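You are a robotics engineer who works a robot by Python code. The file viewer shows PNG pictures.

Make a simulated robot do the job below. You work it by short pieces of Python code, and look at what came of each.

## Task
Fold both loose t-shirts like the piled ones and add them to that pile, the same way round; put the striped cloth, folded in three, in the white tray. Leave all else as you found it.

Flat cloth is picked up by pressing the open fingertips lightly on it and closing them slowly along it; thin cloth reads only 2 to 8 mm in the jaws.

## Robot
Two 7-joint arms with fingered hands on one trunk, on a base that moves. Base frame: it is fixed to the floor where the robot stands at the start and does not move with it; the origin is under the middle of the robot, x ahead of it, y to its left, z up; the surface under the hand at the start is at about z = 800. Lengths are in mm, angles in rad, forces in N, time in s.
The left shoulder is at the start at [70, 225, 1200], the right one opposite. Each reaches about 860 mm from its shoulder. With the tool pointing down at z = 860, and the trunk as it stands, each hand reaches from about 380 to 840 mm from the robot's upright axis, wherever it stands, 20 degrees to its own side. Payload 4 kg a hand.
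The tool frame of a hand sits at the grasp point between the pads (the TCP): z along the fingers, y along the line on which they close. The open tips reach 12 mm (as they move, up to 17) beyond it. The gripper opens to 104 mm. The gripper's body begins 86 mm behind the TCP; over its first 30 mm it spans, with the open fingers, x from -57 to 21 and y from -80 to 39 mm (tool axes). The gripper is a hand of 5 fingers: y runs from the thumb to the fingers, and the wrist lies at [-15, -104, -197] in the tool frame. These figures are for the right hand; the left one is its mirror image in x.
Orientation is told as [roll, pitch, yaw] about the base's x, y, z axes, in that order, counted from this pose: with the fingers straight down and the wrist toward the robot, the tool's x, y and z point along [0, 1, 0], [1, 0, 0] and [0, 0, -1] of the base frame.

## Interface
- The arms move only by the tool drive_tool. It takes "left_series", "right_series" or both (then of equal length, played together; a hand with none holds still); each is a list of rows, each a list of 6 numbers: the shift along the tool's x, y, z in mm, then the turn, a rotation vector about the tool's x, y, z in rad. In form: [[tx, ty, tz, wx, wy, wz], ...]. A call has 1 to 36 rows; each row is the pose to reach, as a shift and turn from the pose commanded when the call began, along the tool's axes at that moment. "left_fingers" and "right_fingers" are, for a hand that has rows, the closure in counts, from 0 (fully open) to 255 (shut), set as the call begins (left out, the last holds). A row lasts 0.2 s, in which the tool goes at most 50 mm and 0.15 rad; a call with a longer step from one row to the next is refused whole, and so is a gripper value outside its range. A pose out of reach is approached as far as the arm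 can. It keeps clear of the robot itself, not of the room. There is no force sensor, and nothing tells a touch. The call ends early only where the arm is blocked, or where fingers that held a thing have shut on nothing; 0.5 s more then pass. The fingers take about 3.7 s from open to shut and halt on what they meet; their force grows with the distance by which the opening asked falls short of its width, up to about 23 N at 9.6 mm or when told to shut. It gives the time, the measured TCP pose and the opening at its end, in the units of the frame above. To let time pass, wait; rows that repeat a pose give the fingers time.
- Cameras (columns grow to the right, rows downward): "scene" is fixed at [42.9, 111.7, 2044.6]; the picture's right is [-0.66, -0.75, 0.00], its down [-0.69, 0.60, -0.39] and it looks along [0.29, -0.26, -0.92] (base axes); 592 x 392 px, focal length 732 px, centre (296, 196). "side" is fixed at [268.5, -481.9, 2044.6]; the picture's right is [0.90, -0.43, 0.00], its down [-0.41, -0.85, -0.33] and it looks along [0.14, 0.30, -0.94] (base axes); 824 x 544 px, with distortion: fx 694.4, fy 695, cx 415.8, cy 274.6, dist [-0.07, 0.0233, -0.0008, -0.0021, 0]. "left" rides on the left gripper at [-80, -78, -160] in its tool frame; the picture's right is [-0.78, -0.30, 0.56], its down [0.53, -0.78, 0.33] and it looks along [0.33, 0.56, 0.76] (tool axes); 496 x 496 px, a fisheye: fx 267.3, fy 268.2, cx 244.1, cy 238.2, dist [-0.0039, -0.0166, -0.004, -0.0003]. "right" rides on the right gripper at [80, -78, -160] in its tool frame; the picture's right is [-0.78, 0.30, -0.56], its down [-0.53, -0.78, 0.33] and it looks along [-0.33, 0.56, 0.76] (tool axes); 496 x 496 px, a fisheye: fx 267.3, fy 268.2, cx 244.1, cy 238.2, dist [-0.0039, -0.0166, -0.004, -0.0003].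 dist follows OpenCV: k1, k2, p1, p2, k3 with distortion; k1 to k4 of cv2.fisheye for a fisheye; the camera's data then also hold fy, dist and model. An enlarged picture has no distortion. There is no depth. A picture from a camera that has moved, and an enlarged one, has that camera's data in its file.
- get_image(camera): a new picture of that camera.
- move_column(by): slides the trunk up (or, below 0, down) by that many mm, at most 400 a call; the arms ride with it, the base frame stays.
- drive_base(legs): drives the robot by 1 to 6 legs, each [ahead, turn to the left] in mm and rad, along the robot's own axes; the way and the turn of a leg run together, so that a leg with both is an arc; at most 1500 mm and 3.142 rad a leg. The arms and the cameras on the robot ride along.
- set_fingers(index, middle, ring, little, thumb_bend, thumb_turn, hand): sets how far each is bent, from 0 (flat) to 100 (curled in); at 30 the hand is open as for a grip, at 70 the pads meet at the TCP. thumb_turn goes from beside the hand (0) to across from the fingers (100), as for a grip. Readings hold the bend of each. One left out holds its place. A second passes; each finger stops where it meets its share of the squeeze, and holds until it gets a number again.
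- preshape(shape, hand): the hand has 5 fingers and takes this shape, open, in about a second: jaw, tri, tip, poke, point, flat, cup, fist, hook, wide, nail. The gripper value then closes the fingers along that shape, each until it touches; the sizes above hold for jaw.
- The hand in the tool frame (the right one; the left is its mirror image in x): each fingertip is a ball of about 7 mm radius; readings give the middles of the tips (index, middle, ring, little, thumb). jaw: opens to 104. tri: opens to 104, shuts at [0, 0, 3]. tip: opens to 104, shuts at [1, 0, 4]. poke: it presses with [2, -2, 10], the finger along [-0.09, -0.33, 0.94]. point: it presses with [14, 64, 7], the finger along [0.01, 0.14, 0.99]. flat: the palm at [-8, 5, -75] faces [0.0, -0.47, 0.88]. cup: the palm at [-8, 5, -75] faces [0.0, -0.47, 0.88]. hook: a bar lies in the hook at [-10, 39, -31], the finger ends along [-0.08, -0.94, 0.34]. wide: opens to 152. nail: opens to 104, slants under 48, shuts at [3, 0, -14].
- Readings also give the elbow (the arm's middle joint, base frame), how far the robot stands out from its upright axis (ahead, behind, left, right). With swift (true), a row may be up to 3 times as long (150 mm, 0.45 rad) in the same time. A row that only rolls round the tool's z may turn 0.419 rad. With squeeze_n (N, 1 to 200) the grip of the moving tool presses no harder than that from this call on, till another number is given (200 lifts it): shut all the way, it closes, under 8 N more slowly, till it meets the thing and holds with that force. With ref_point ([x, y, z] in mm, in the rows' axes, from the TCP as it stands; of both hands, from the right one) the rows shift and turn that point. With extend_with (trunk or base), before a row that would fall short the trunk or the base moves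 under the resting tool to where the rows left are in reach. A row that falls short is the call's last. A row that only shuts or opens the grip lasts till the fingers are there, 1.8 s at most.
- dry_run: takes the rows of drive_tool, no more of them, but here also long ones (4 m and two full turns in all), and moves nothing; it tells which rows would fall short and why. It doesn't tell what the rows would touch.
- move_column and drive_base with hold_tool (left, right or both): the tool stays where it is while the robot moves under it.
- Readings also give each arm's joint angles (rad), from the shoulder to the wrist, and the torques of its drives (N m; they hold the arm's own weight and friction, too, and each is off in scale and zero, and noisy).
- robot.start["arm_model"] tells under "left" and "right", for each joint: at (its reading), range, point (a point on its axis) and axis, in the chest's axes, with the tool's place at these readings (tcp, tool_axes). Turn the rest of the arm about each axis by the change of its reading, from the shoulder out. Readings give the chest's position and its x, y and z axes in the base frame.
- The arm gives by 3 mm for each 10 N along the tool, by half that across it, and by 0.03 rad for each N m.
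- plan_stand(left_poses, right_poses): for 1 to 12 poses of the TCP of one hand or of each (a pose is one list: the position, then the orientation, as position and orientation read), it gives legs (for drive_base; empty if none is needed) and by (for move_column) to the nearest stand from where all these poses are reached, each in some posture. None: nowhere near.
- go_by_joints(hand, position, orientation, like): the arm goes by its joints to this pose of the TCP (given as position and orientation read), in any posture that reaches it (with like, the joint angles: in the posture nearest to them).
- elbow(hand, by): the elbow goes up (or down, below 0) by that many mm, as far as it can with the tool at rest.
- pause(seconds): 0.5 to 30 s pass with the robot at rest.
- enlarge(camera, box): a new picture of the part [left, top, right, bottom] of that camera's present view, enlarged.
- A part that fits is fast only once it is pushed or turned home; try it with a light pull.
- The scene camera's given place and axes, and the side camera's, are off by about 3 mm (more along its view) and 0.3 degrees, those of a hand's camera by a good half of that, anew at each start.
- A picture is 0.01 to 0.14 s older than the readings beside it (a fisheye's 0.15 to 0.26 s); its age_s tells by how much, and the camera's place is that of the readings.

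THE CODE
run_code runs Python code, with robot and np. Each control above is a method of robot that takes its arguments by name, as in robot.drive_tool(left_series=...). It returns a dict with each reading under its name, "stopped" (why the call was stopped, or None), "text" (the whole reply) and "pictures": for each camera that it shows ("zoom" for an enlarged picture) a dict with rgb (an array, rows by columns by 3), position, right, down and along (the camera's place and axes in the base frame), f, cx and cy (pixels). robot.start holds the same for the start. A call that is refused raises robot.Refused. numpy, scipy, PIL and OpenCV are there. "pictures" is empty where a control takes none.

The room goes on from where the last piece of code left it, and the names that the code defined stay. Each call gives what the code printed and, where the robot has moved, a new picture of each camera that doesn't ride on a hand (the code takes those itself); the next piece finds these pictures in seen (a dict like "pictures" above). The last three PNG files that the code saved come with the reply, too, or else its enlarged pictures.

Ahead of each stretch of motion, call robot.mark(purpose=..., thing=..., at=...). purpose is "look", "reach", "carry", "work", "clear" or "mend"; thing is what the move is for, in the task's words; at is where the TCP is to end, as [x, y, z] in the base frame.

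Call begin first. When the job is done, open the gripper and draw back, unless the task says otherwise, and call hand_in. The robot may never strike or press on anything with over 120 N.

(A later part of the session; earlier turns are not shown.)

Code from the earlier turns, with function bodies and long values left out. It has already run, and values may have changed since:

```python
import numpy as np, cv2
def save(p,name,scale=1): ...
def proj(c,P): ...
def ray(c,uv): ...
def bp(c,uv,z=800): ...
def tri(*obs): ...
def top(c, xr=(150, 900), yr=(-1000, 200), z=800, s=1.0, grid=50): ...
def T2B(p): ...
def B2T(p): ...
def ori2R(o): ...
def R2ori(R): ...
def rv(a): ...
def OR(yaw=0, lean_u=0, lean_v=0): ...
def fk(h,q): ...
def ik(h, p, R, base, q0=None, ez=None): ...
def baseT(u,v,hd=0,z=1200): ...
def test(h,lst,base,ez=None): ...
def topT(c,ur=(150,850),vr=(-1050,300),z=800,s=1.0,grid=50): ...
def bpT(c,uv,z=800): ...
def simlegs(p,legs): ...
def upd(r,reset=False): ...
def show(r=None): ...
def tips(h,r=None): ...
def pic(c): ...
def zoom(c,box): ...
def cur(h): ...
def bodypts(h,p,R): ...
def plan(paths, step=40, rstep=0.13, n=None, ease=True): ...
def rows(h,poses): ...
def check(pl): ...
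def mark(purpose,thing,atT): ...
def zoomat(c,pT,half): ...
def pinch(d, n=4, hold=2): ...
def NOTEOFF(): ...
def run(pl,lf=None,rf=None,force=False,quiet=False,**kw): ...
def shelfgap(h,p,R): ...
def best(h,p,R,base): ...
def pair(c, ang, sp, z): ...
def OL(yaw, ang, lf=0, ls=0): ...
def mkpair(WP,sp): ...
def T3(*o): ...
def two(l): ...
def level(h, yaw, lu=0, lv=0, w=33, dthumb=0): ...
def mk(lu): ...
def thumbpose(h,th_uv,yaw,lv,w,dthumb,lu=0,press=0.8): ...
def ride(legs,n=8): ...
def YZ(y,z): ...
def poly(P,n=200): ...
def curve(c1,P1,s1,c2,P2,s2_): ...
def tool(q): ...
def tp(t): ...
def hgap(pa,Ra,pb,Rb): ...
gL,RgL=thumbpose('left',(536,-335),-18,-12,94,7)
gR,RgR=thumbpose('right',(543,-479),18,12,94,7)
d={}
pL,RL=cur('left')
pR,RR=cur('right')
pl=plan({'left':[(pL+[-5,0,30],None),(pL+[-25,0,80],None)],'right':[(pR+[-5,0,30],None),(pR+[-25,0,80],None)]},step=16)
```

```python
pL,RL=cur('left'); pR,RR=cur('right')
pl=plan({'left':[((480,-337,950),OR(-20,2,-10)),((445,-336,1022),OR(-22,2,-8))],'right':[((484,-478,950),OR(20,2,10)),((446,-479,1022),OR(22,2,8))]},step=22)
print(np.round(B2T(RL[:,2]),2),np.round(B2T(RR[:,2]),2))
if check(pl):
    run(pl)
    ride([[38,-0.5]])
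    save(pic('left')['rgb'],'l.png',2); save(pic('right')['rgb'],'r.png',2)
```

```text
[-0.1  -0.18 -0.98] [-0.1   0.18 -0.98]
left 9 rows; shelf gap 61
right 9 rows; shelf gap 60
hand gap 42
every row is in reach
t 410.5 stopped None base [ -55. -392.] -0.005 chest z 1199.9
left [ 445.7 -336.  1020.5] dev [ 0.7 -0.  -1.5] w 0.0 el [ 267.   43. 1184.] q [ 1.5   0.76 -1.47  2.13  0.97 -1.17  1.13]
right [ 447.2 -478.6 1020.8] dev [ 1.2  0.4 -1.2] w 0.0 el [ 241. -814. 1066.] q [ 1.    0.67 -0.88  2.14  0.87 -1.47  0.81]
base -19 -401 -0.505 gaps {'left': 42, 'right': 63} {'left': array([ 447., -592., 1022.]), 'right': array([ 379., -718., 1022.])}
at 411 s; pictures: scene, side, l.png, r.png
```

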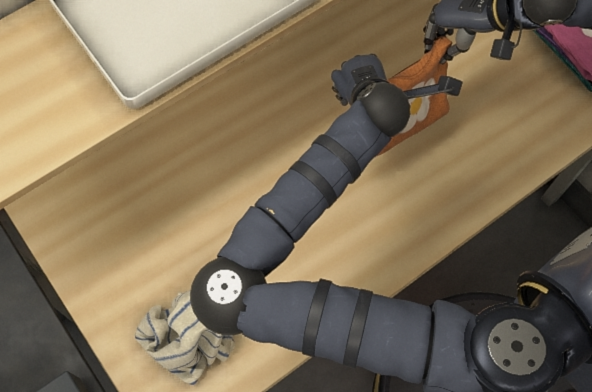

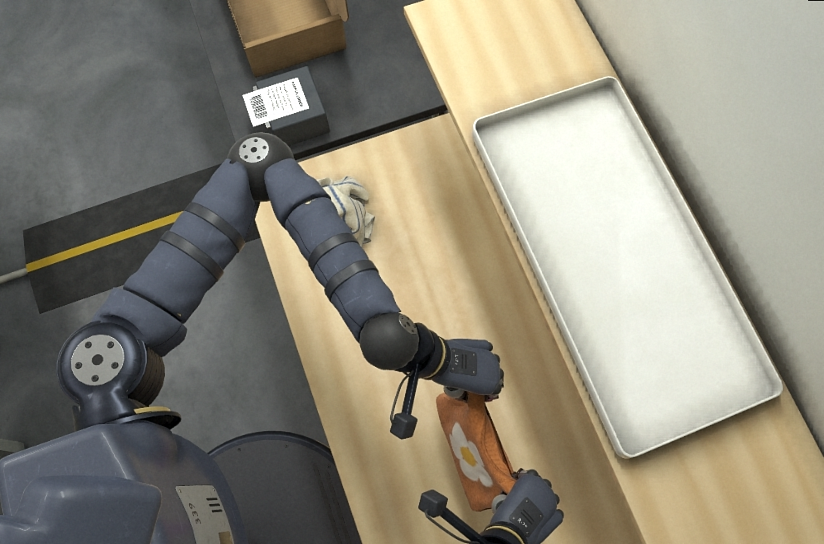

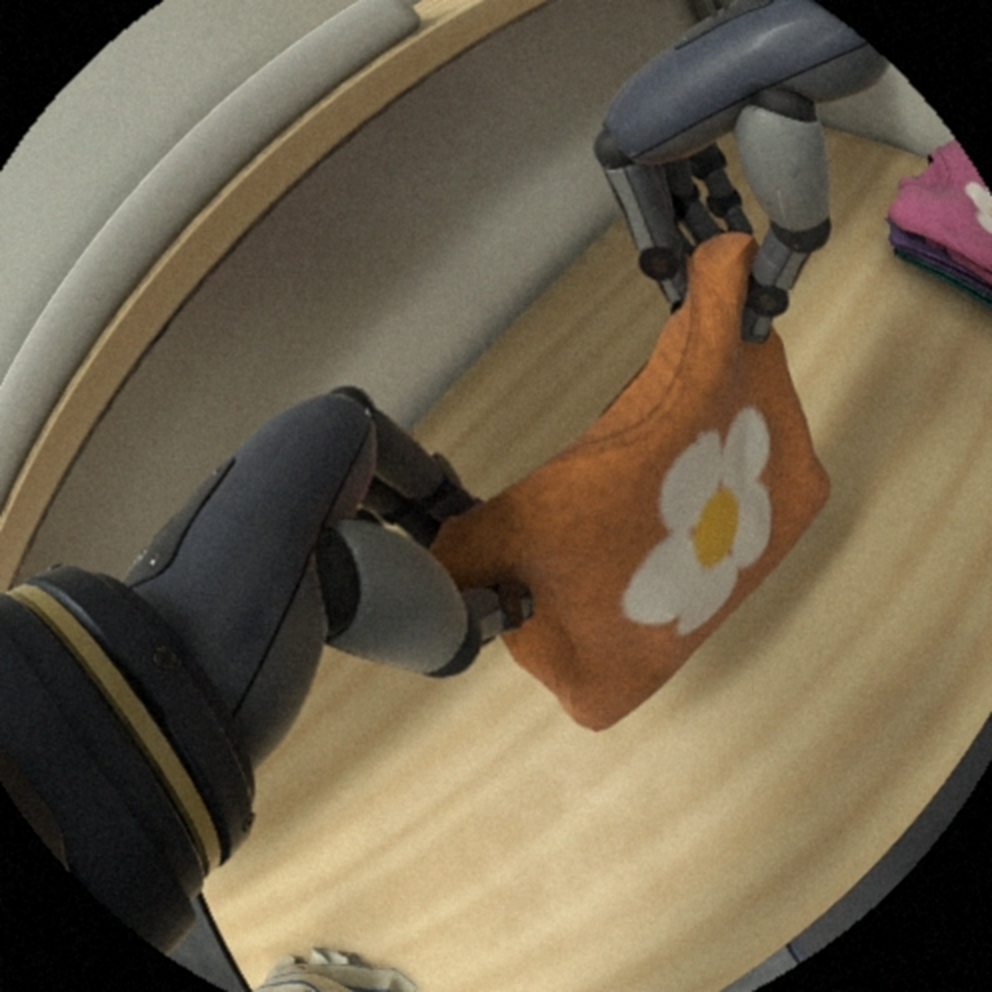

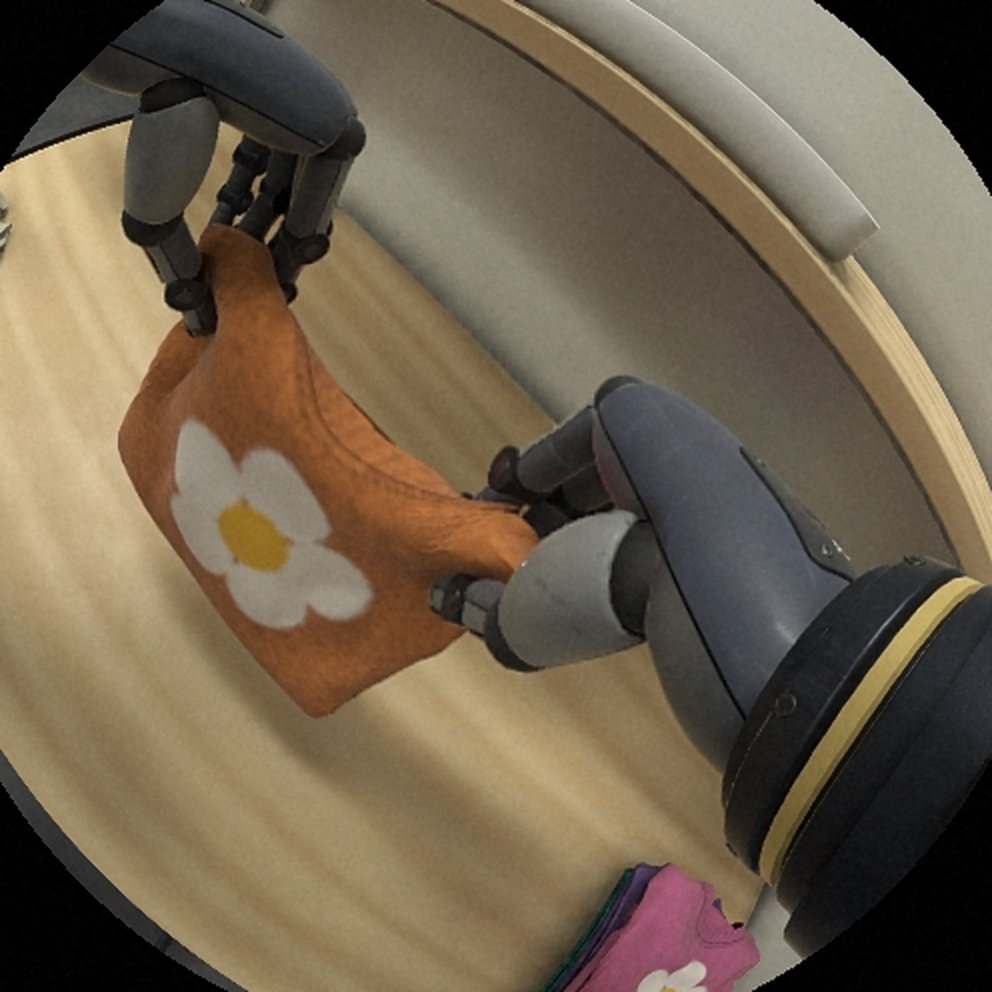

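```python
l=pic('left'); rr=pic('right')
print(T3((l,(597,728),2),(rr,(121,440),2)), T3((l,(828,490),2),(rr,(318,716),2)))
r=robot.drive_base(legs=[[38,-0.5]]); upd(r,True); show()
save(pic('left')['rgb'],'l.png',2); save(pic('right')['rgb'],'r.png',2)
```

```text
(array([ 403.1, -306.6,  918.1]), [3.5, 3.5]) (array([ 397.5, -485.7,  893.9]), [3.7, 3.7])
t 412.9 stopped None base [ -20. -401.] -0.514 chest z 1199.9
left [ 447.4 -595.5 1021.4] dev [0. 0. 0.] w 0.0 el [ 474. -177. 1185.] q [ 1.5   0.76 -1.47  2.13  0.98 -1.17  1.13]
right [ 380.  -721.1 1021.3] dev [0. 0. 0.] w 0.0 el [  37. -915. 1067.] q [ 1.    0.67 -0.88  2.13  0.87 -1.47  0.81]
at 414 s; pictures: scene, side, l.png, r.png
```

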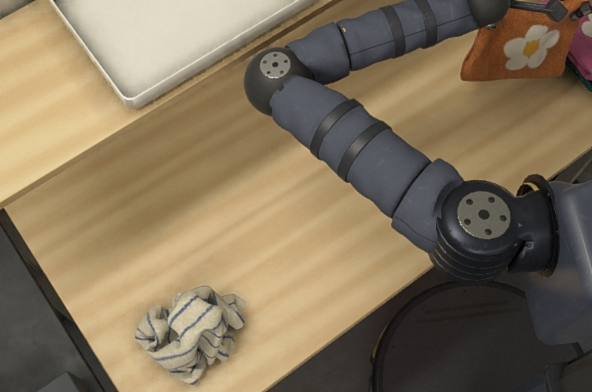

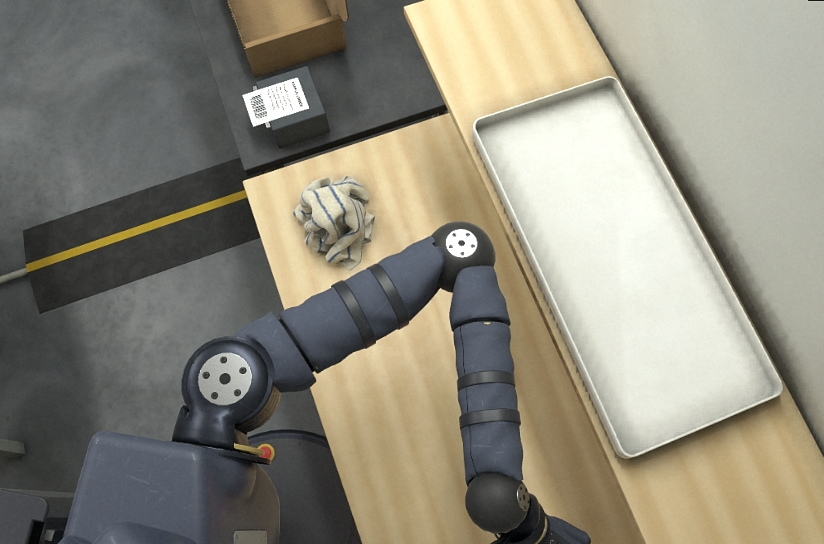

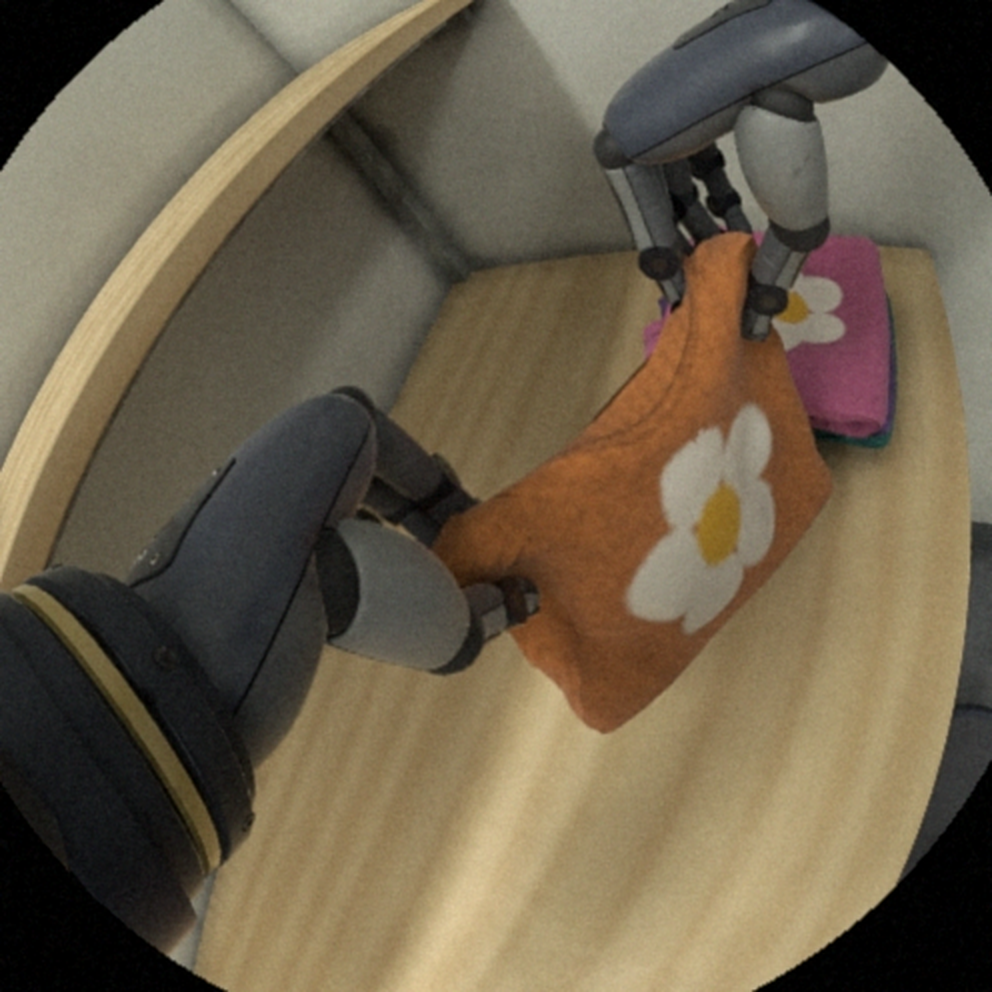

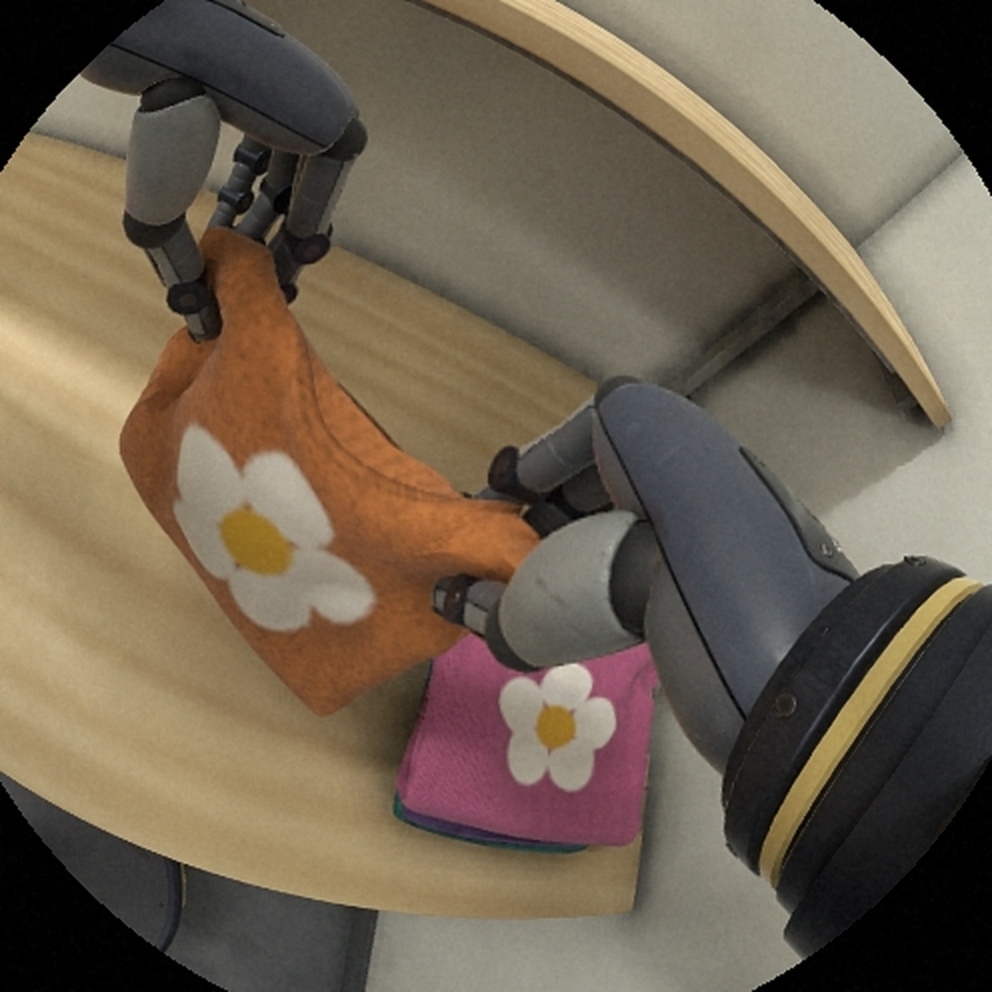

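```python
l=pic('left'); rr=pic('right')
print('pink near-left',T3((l,(882,428),2),(rr,(401,787),2)),'near-right',T3((l,(876,241),2),(rr,(636,842),2)),'flower',T3((l,(790,308),2),(rr,(555,727),2)))
print('green near-left',T3((l,(888,444),2),(rr,(395,815),2)))
save(topT(rr,(230,530),(-1020,-720),855,2.5,20),'r.png',1)
save(topT(l,(230,530),(-1020,-720),855,2.5,20),'l.png',1)
Lo=OR(-31,0,-12); Ro=OR(11,0,3)
P={'left':[((405,-700,1024),OR(-42,0,-10)),((332,-801,1018),Lo)],'right':[((362,-838,1024),OR(2,0,5)),((336,-944,1022),Ro)]}
pl=plan(P,step=28); check(pl)
for h in('left','right'): print(np.round(B2T(cur(h)[1][:,1]),2),np.round(B2T(cur(h)[1][:,2]),2))
```

```text
pink near-left (array([ 301.7, -760.5,  879. ]), [1.4, 1.4]) near-right (array([ 282.5, -975.2,  853. ]), [1.1, 1.1]) flower (array([ 367.9, -876.4,  860.2]), [2.1, 2.1])
green near-left (array([ 285.1, -785.6,  815.6]), [2.2, 2.2])
left 11 rows; shelf gap 57
right 11 rows; shelf gap 20
hand gap 39
every row is in reach
[ 0.63 -0.77  0.08] [-0.04 -0.14 -0.99]
[ 0.99 -0.13  0.08] [ 0.1   0.1  -0.99]
at 414 s; pictures: scene, side, r.png, l.png
```

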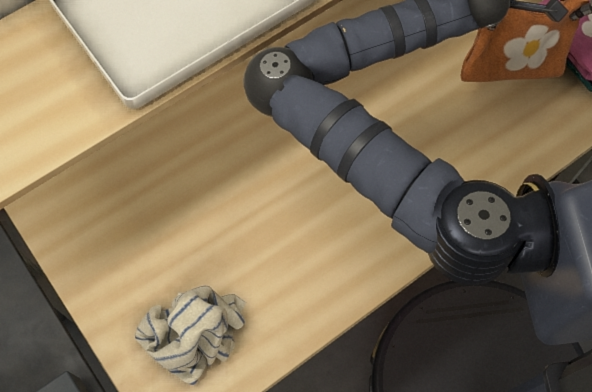

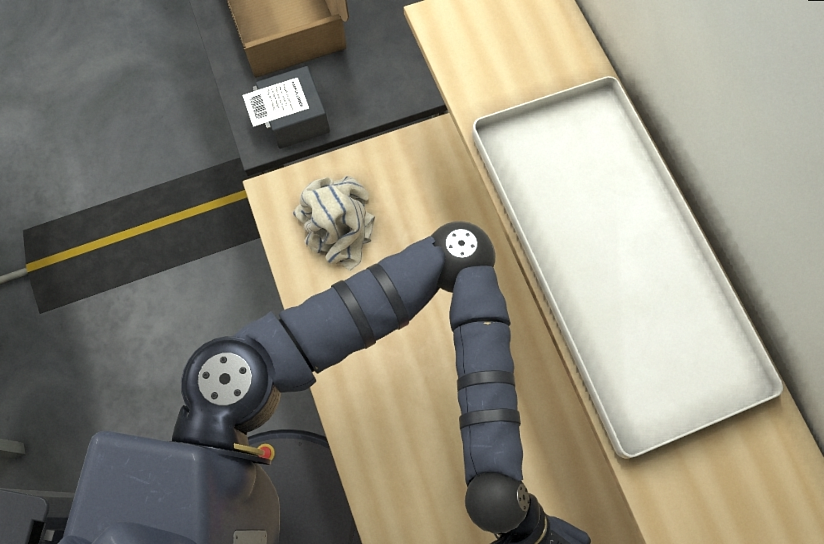

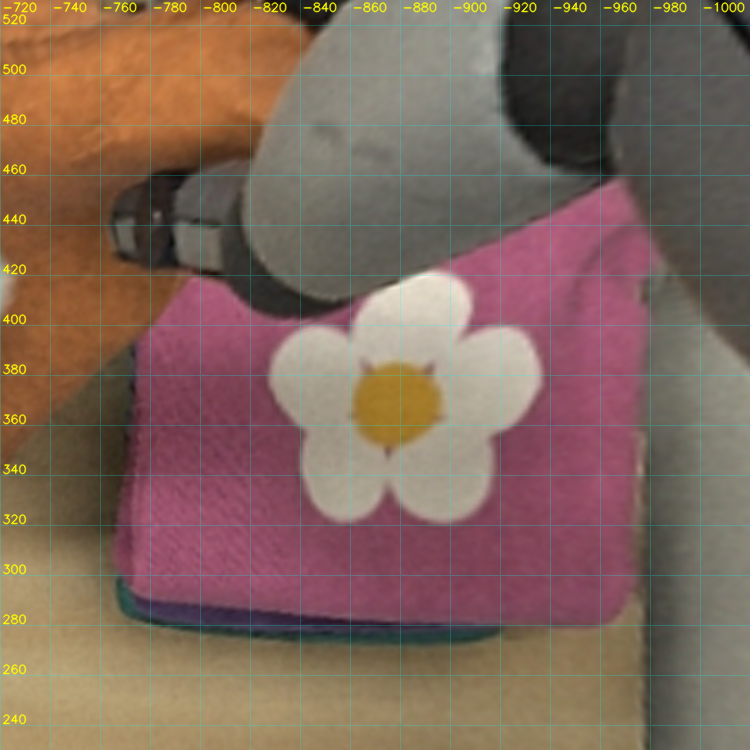

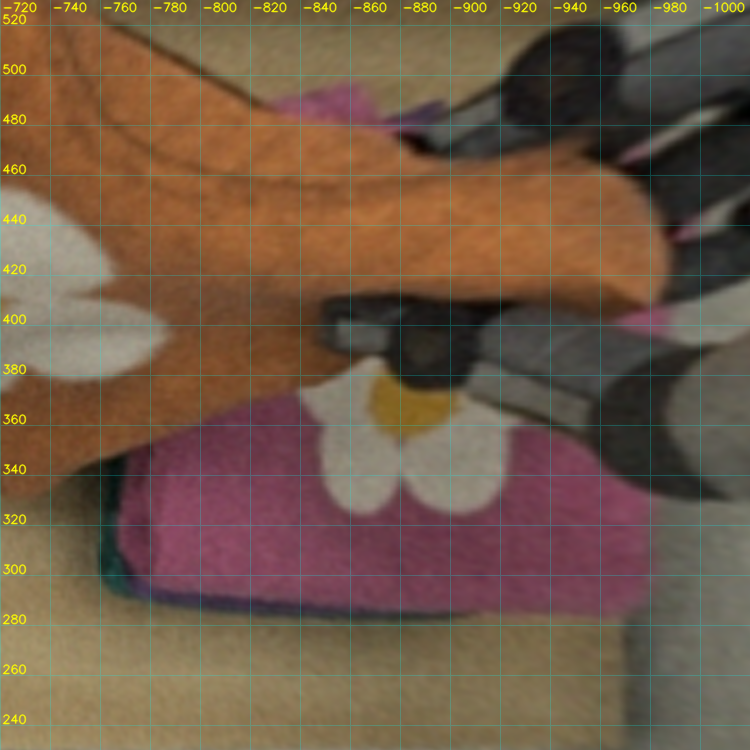

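```python
Lo=OR(-31,0,-12); Ro=OR(11,0,3)
P={'left':[((405,-700,1022),OR(-42,0,-10)),((334,-802,1012),Lo)],'right':[((362,-838,1023),OR(2,0,5)),((334,-944,1018),Ro)]}
pl=plan(P,step=26)
if check(pl):
    run(pl); r=robot.pause(seconds=0.6); upd(r)
    save(pic('left')['rgb'],'l.png',2); save(pic('right')['rgb'],'r.png',2)
```

```text
left 11 rows; shelf gap 57
right 11 rows; shelf gap 20
hand gap 38
every row is in reach
t 416.4 stopped None base [ -20. -401.] -0.514 chest z 1200.2
left [ 334.2 -802.7 1012.1] dev [ 0.2 -0.7  0.1] w 0.0 el [ 417. -434. 1174.] q [ 1.49 -0.05 -1.52  1.64  0.73 -1.54  1.71]
right [ 333.7 -943.9 1017.4] dev [-0.3  0.1 -0.6] w 0.0 el [ -56. -949. 1105.] q [ 0.98  0.99 -0.69  1.63  1.47 -1.32 -0.24]
at 417 s; pictures: scene, side, l.png, r.png
```

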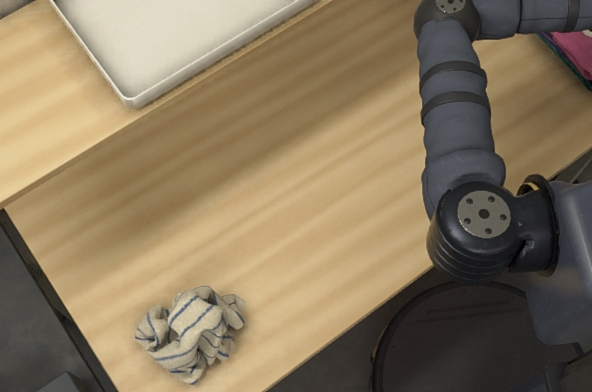

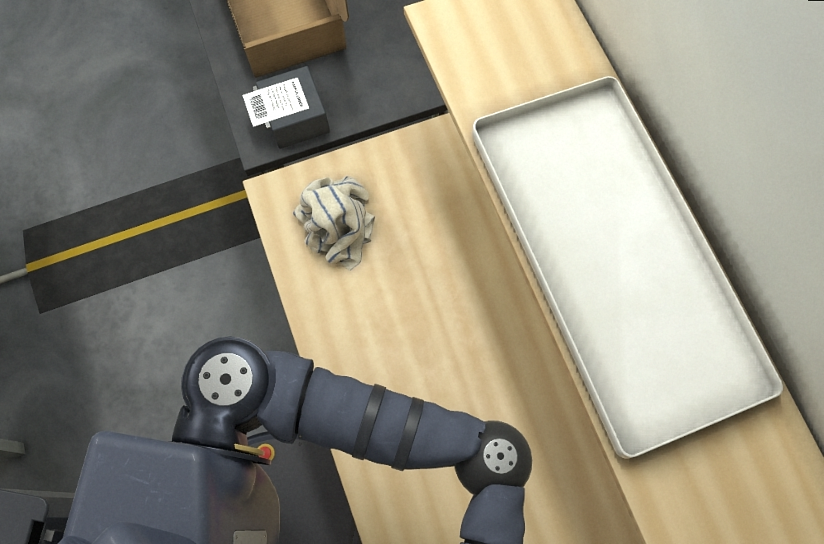

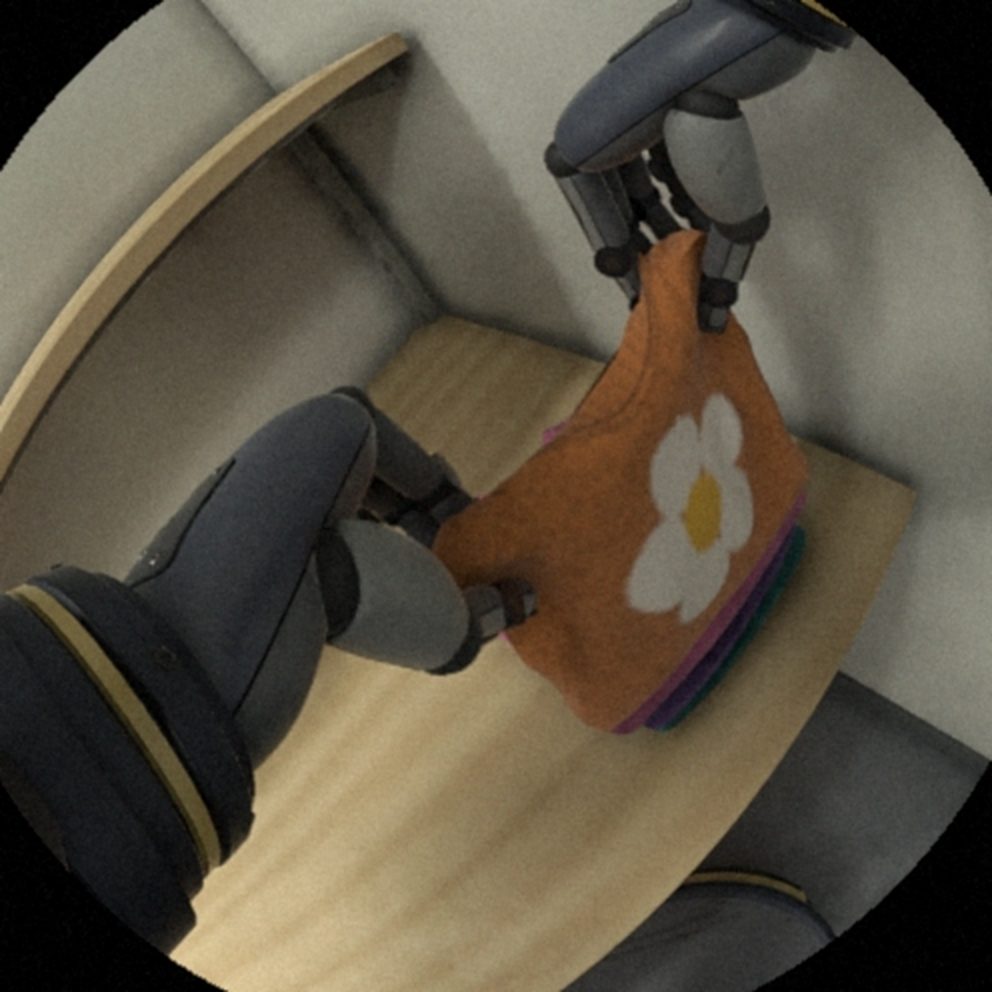

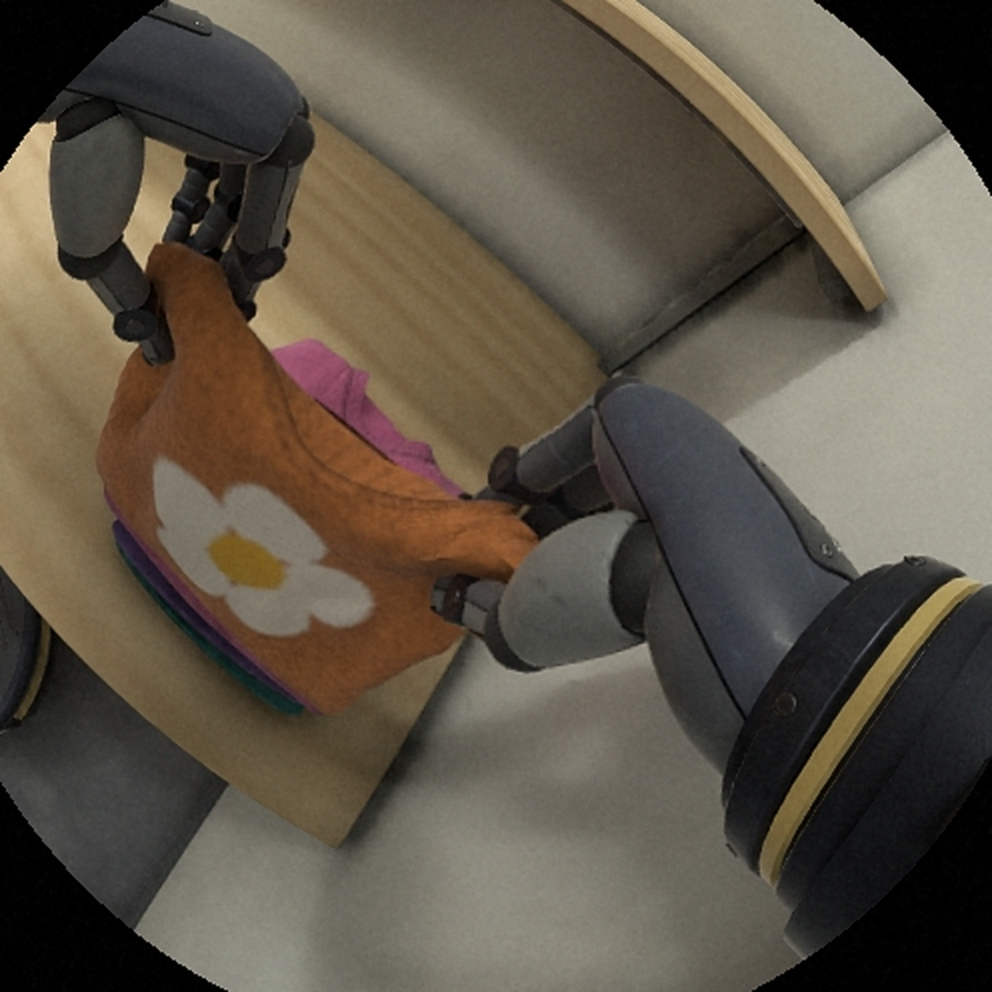

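```python
l=pic('left'); rr=pic('right')
print('orange L',T3((l,(606,730),2),(rr,(99,462),2)),'R',T3((l,(806,468),2),(rr,(328,714),2)))
e=curve(l,[(612,730),(650,697),(700,634),(750,568),(790,510),(806,475)],2,rr,[(100,470),(125,520),(170,575),(220,630),(270,675),(322,712)],2)
print(np.round(e) if e is not None else e)
print('pink edge'); print(np.round(curve(l,[(628,733),(670,695),(710,640),(760,570),(800,508)],2,rr,[(107,497),(140,548),(190,606),(250,665),(315,713)],2)))
```

```text
orange L (array([ 295. , -775.3,  903.8]), [0.4, 0.4]) R (array([ 277.7, -950.5,  908.8]), [2.6, 2.6])
Traceback (most recent call last):
  File "code180", line 4, in <module>
    print(np.round(e) if e is not None else e)
          ~~~~~~~~^^^
ValueError: setting an array element with a sequence. The requested array has an inhomogeneous shape after 2 dimensions. The detected shape was (6, 2) + inhomogeneous part.
at 417 s; pictures: none, as the robot has not moved
```

```python
P={'left':[((335,-804,972),Lo),((366,-804,948),Lo),((394,-804,914),Lo),((409,-804,888),Lo)],
   'right':[((338,-944,974),Ro),((370,-944,950),Ro),((398,-944,915),Ro),((414,-944,888),Ro)]}
pl=plan(P,step=15)
if check(pl):
    run(pl)
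    for h in('left','right'): print(np.round(tips(h),1))
    save(pic('left')['rgb'],'l.png',2); save(pic('right')['rgb'],'r.png',2)
```

```text
left 13 rows; shelf gap 161
right 13 rows; shelf gap 20
hand gap 36
every row is in reach
t 420.1 stopped None base [ -20. -401.] -0.514 chest z 1199.4
left [ 409.  -804.2  888.5] dev [-0.  -0.2  0.5] w 0.0 el [ 423. -405. 1111.] q [ 1.31  0.03 -1.66  1.44  0.56 -1.23  1.65]
right [ 414.1 -943.6  888.4] dev [0.1 0.4 0.4] w 0.0 el [  14. -917. 1053.] q [ 0.91  0.72 -0.78  1.28  1.32 -1.11 -0.41]
[[ 418.2 -811.7  884.6]
 [ 419.8 -797.5  881. ]
 [ 423.5 -781.   882.4]
 [ 433.3 -766.3  892.4]
 [ 398.8 -802.1  884.2]]
[[ 419.4 -932.8  884. ]
 [ 418.5 -953.1  882.9]
 [ 419.5 -970.3  886.9]
 [ 423.8 -985.7  897.3]
 [ 403.6 -942.4  886.7]]
at 421 s; pictures: scene, side, l.png, r.png
```

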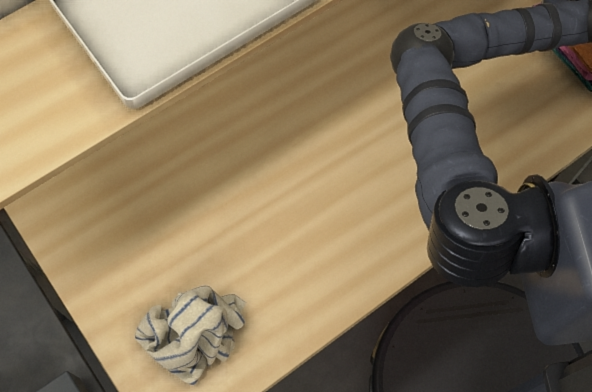

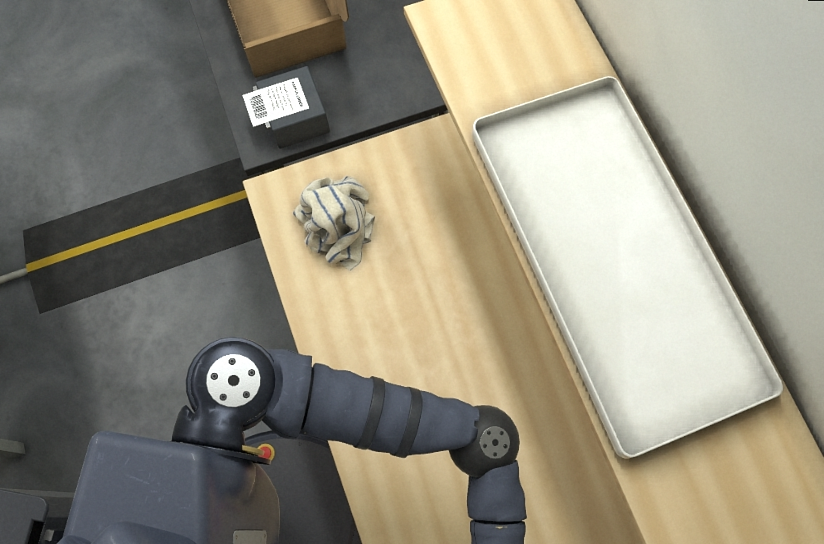

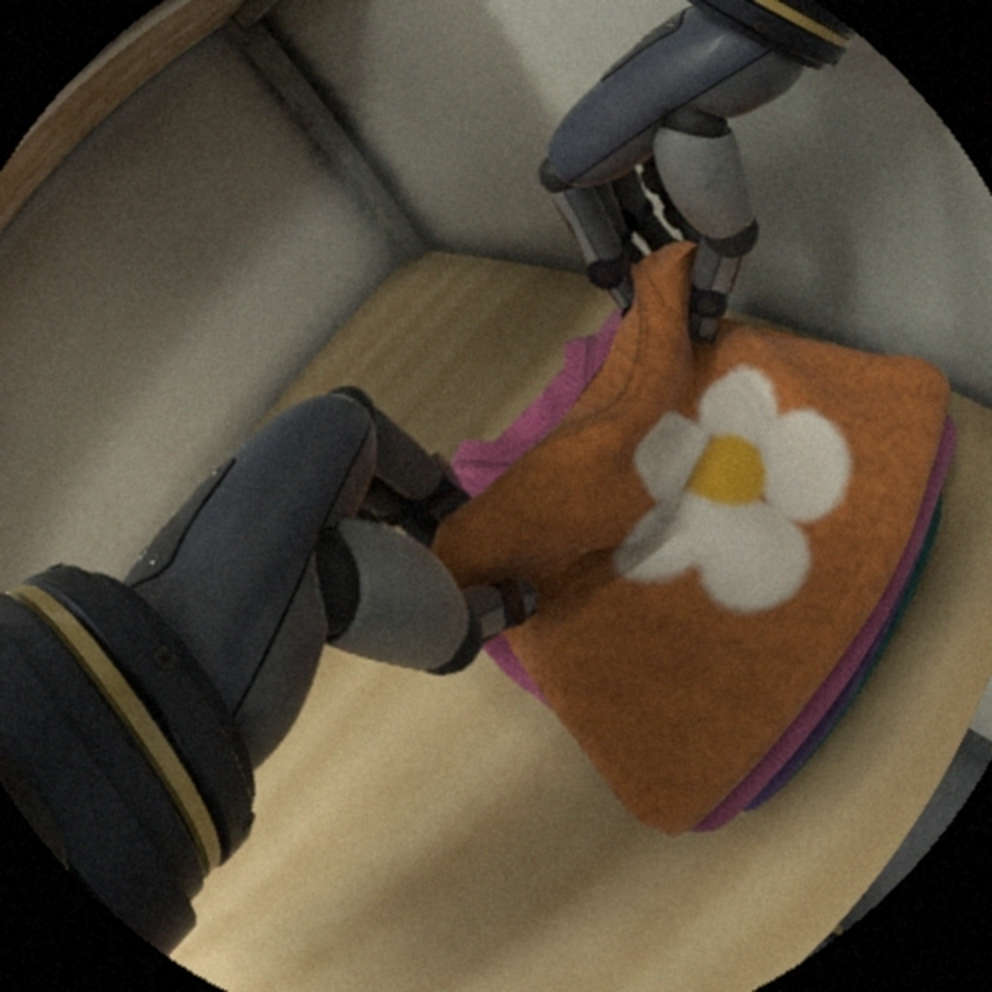

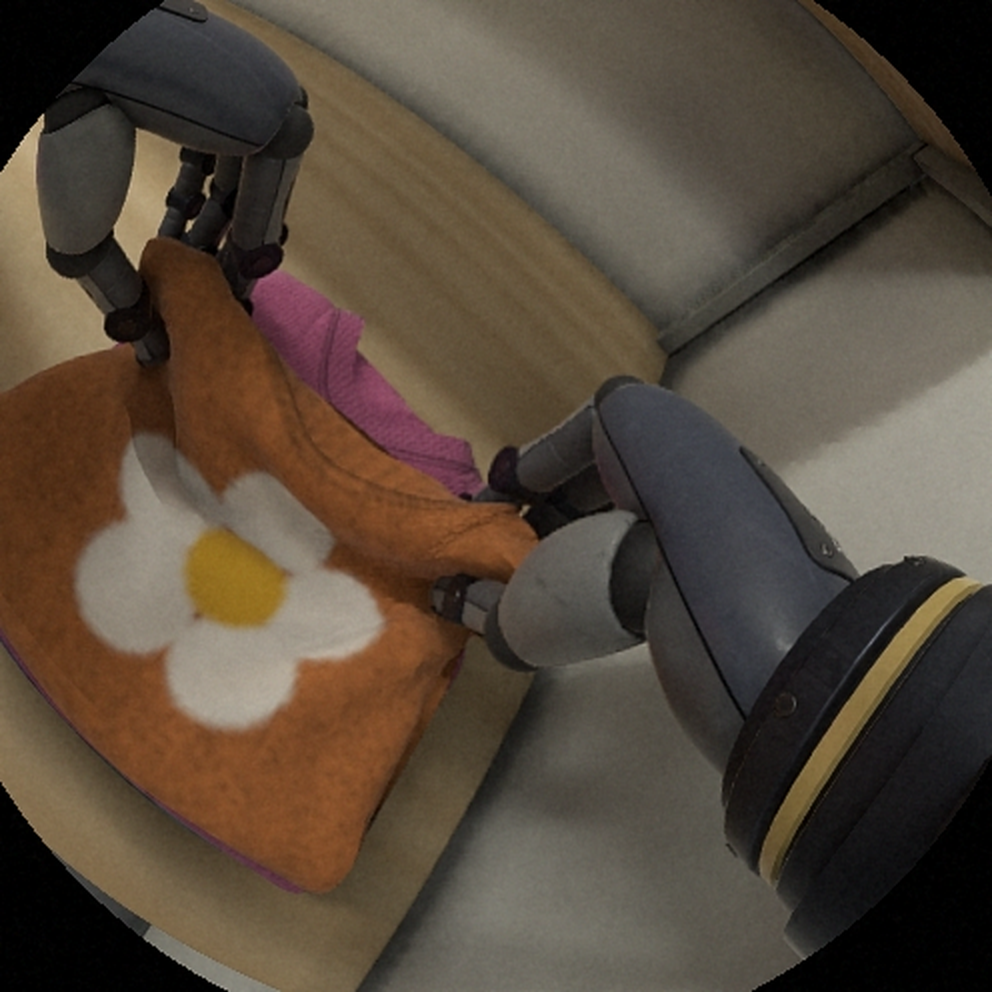

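```python
mark('clear','orange t-shirt',(455,-870,945))
pl={}
for h in('left','right'):
    p,R=cur(h); y=B2T(R[:,1]); y[2]=0; y/=np.linalg.norm(y)
    y=y+np.array([0.6,0,0]); y/=np.linalg.norm(y)
    n=10
    pl[h]=[(p+y*44*(i+1)/n+np.array([0,0,9])*((i+1)/n)**1.5,R) for i in range(n)]
    q=pl[h][-1][0]
    pl[h]+=[(q+y*a+np.array([0,0,b]),R) for a,b in[(3,10),(4,26),(4,42),(4,50)]]
if check(pl):
    run(pl,lf=100,rf=100)
    save(pic('left')['rgb'],'l.png',2); save(pic('right')['rgb'],'r.png',2)
```

```text
left 14 rows; shelf gap 100
right 14 rows; shelf gap 21
hand gap 17
every row is in reach
t 423.8 stopped None base [ -20. -401.] -0.514 chest z 1200.0
left [ 454.6 -820.1  947. ] dev [ 0.2 -0.4  0. ] w 60.1 el [ 429. -409. 1148.] q [ 1.42  0.03 -1.59  1.33  0.7  -1.19  1.51]
right [ 462.  -939.2  947. ] dev [ 0.3 -1.   0. ] w 62.9 el [  67. -910. 1081.] q [ 1.08  0.6  -0.79  1.14  1.29 -1.21 -0.39]
at 424 s; pictures: scene, side, l.png, r.png
```

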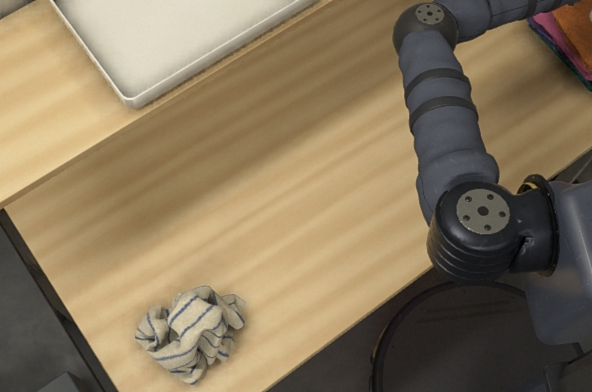

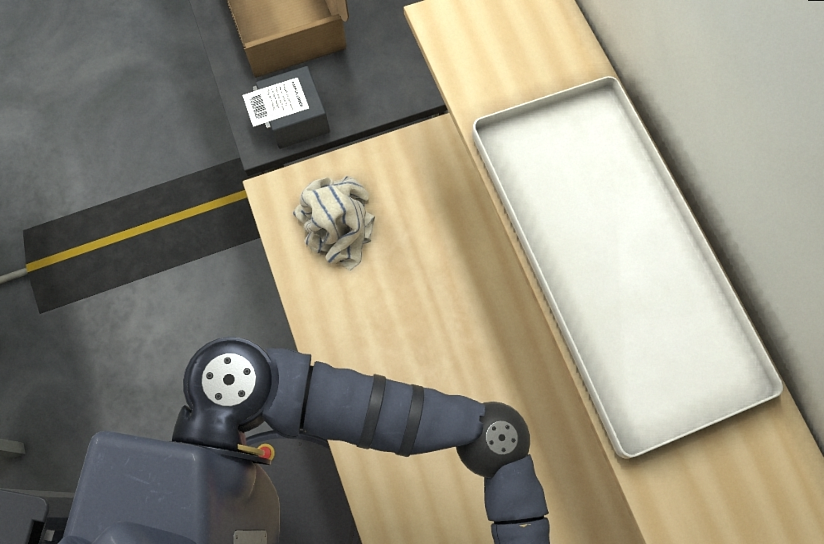

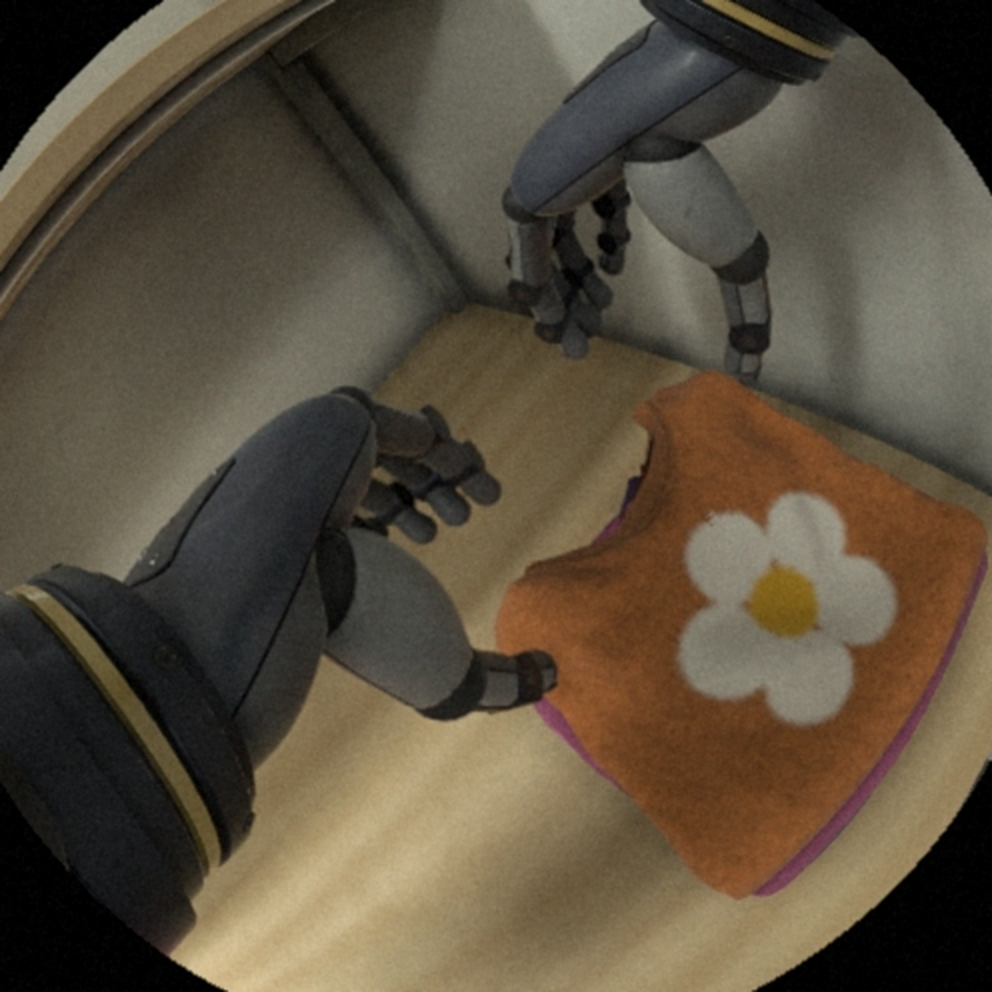

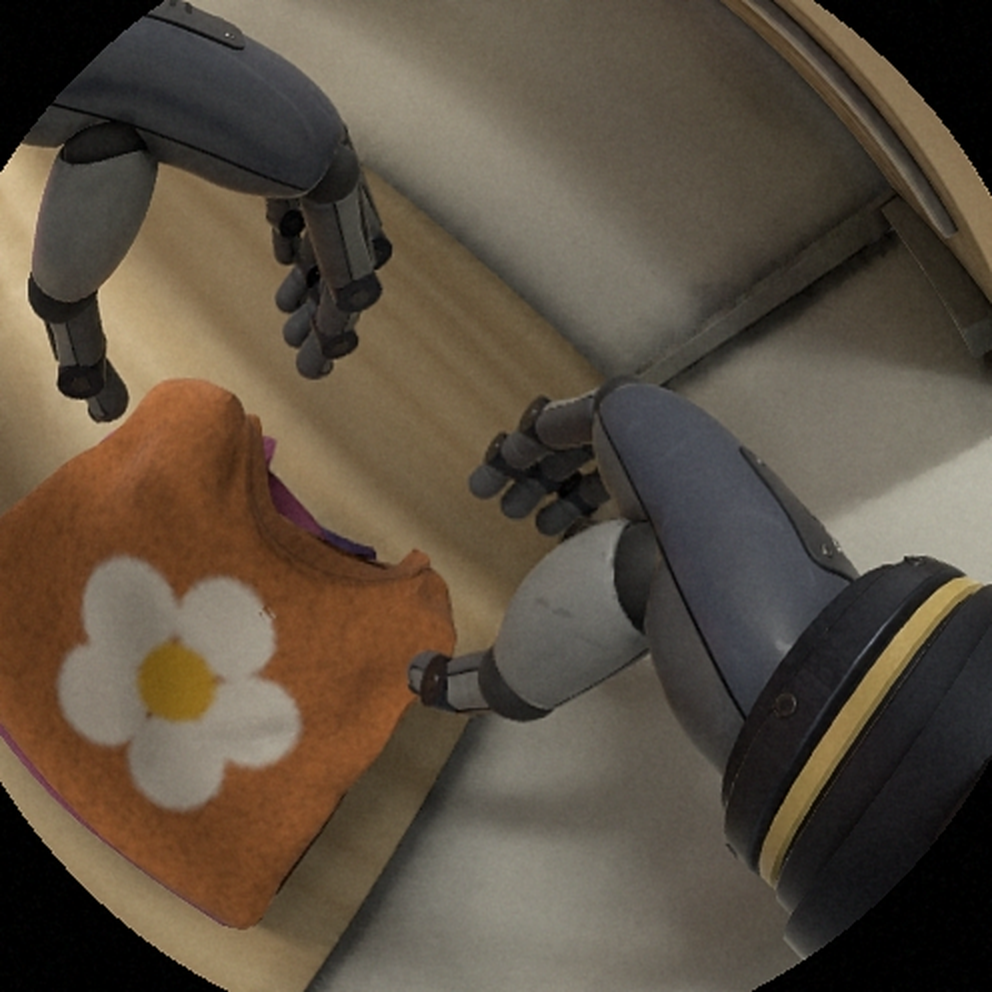

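```python
l=pic('left'); rr=pic('right')
zl=zoom('left',[230,165,400,335]); zr=zoom('right',[50,170,240,360])
save(zl['rgb'],'l.png',2); save(zr['rgb'],'r.png',2)
print('flower',T3((l,(785,600),2),(rr,(176,682),2)))
print('right collar tip',T3((l,(636,412),2),(rr,(416,551),2)))
zs=zoom('scene',[490,0,592,100]); save(zs['rgb'],'s.png',1.5)
```

```text
flower (array([ 369.2, -878.3,  902.2]), [1.3, 1.3])
right collar tip (array([ 473.1, -922.6,  908.5]), [1.2, 1.2])
at 424 s; pictures: l.png, r.png, s.png
```

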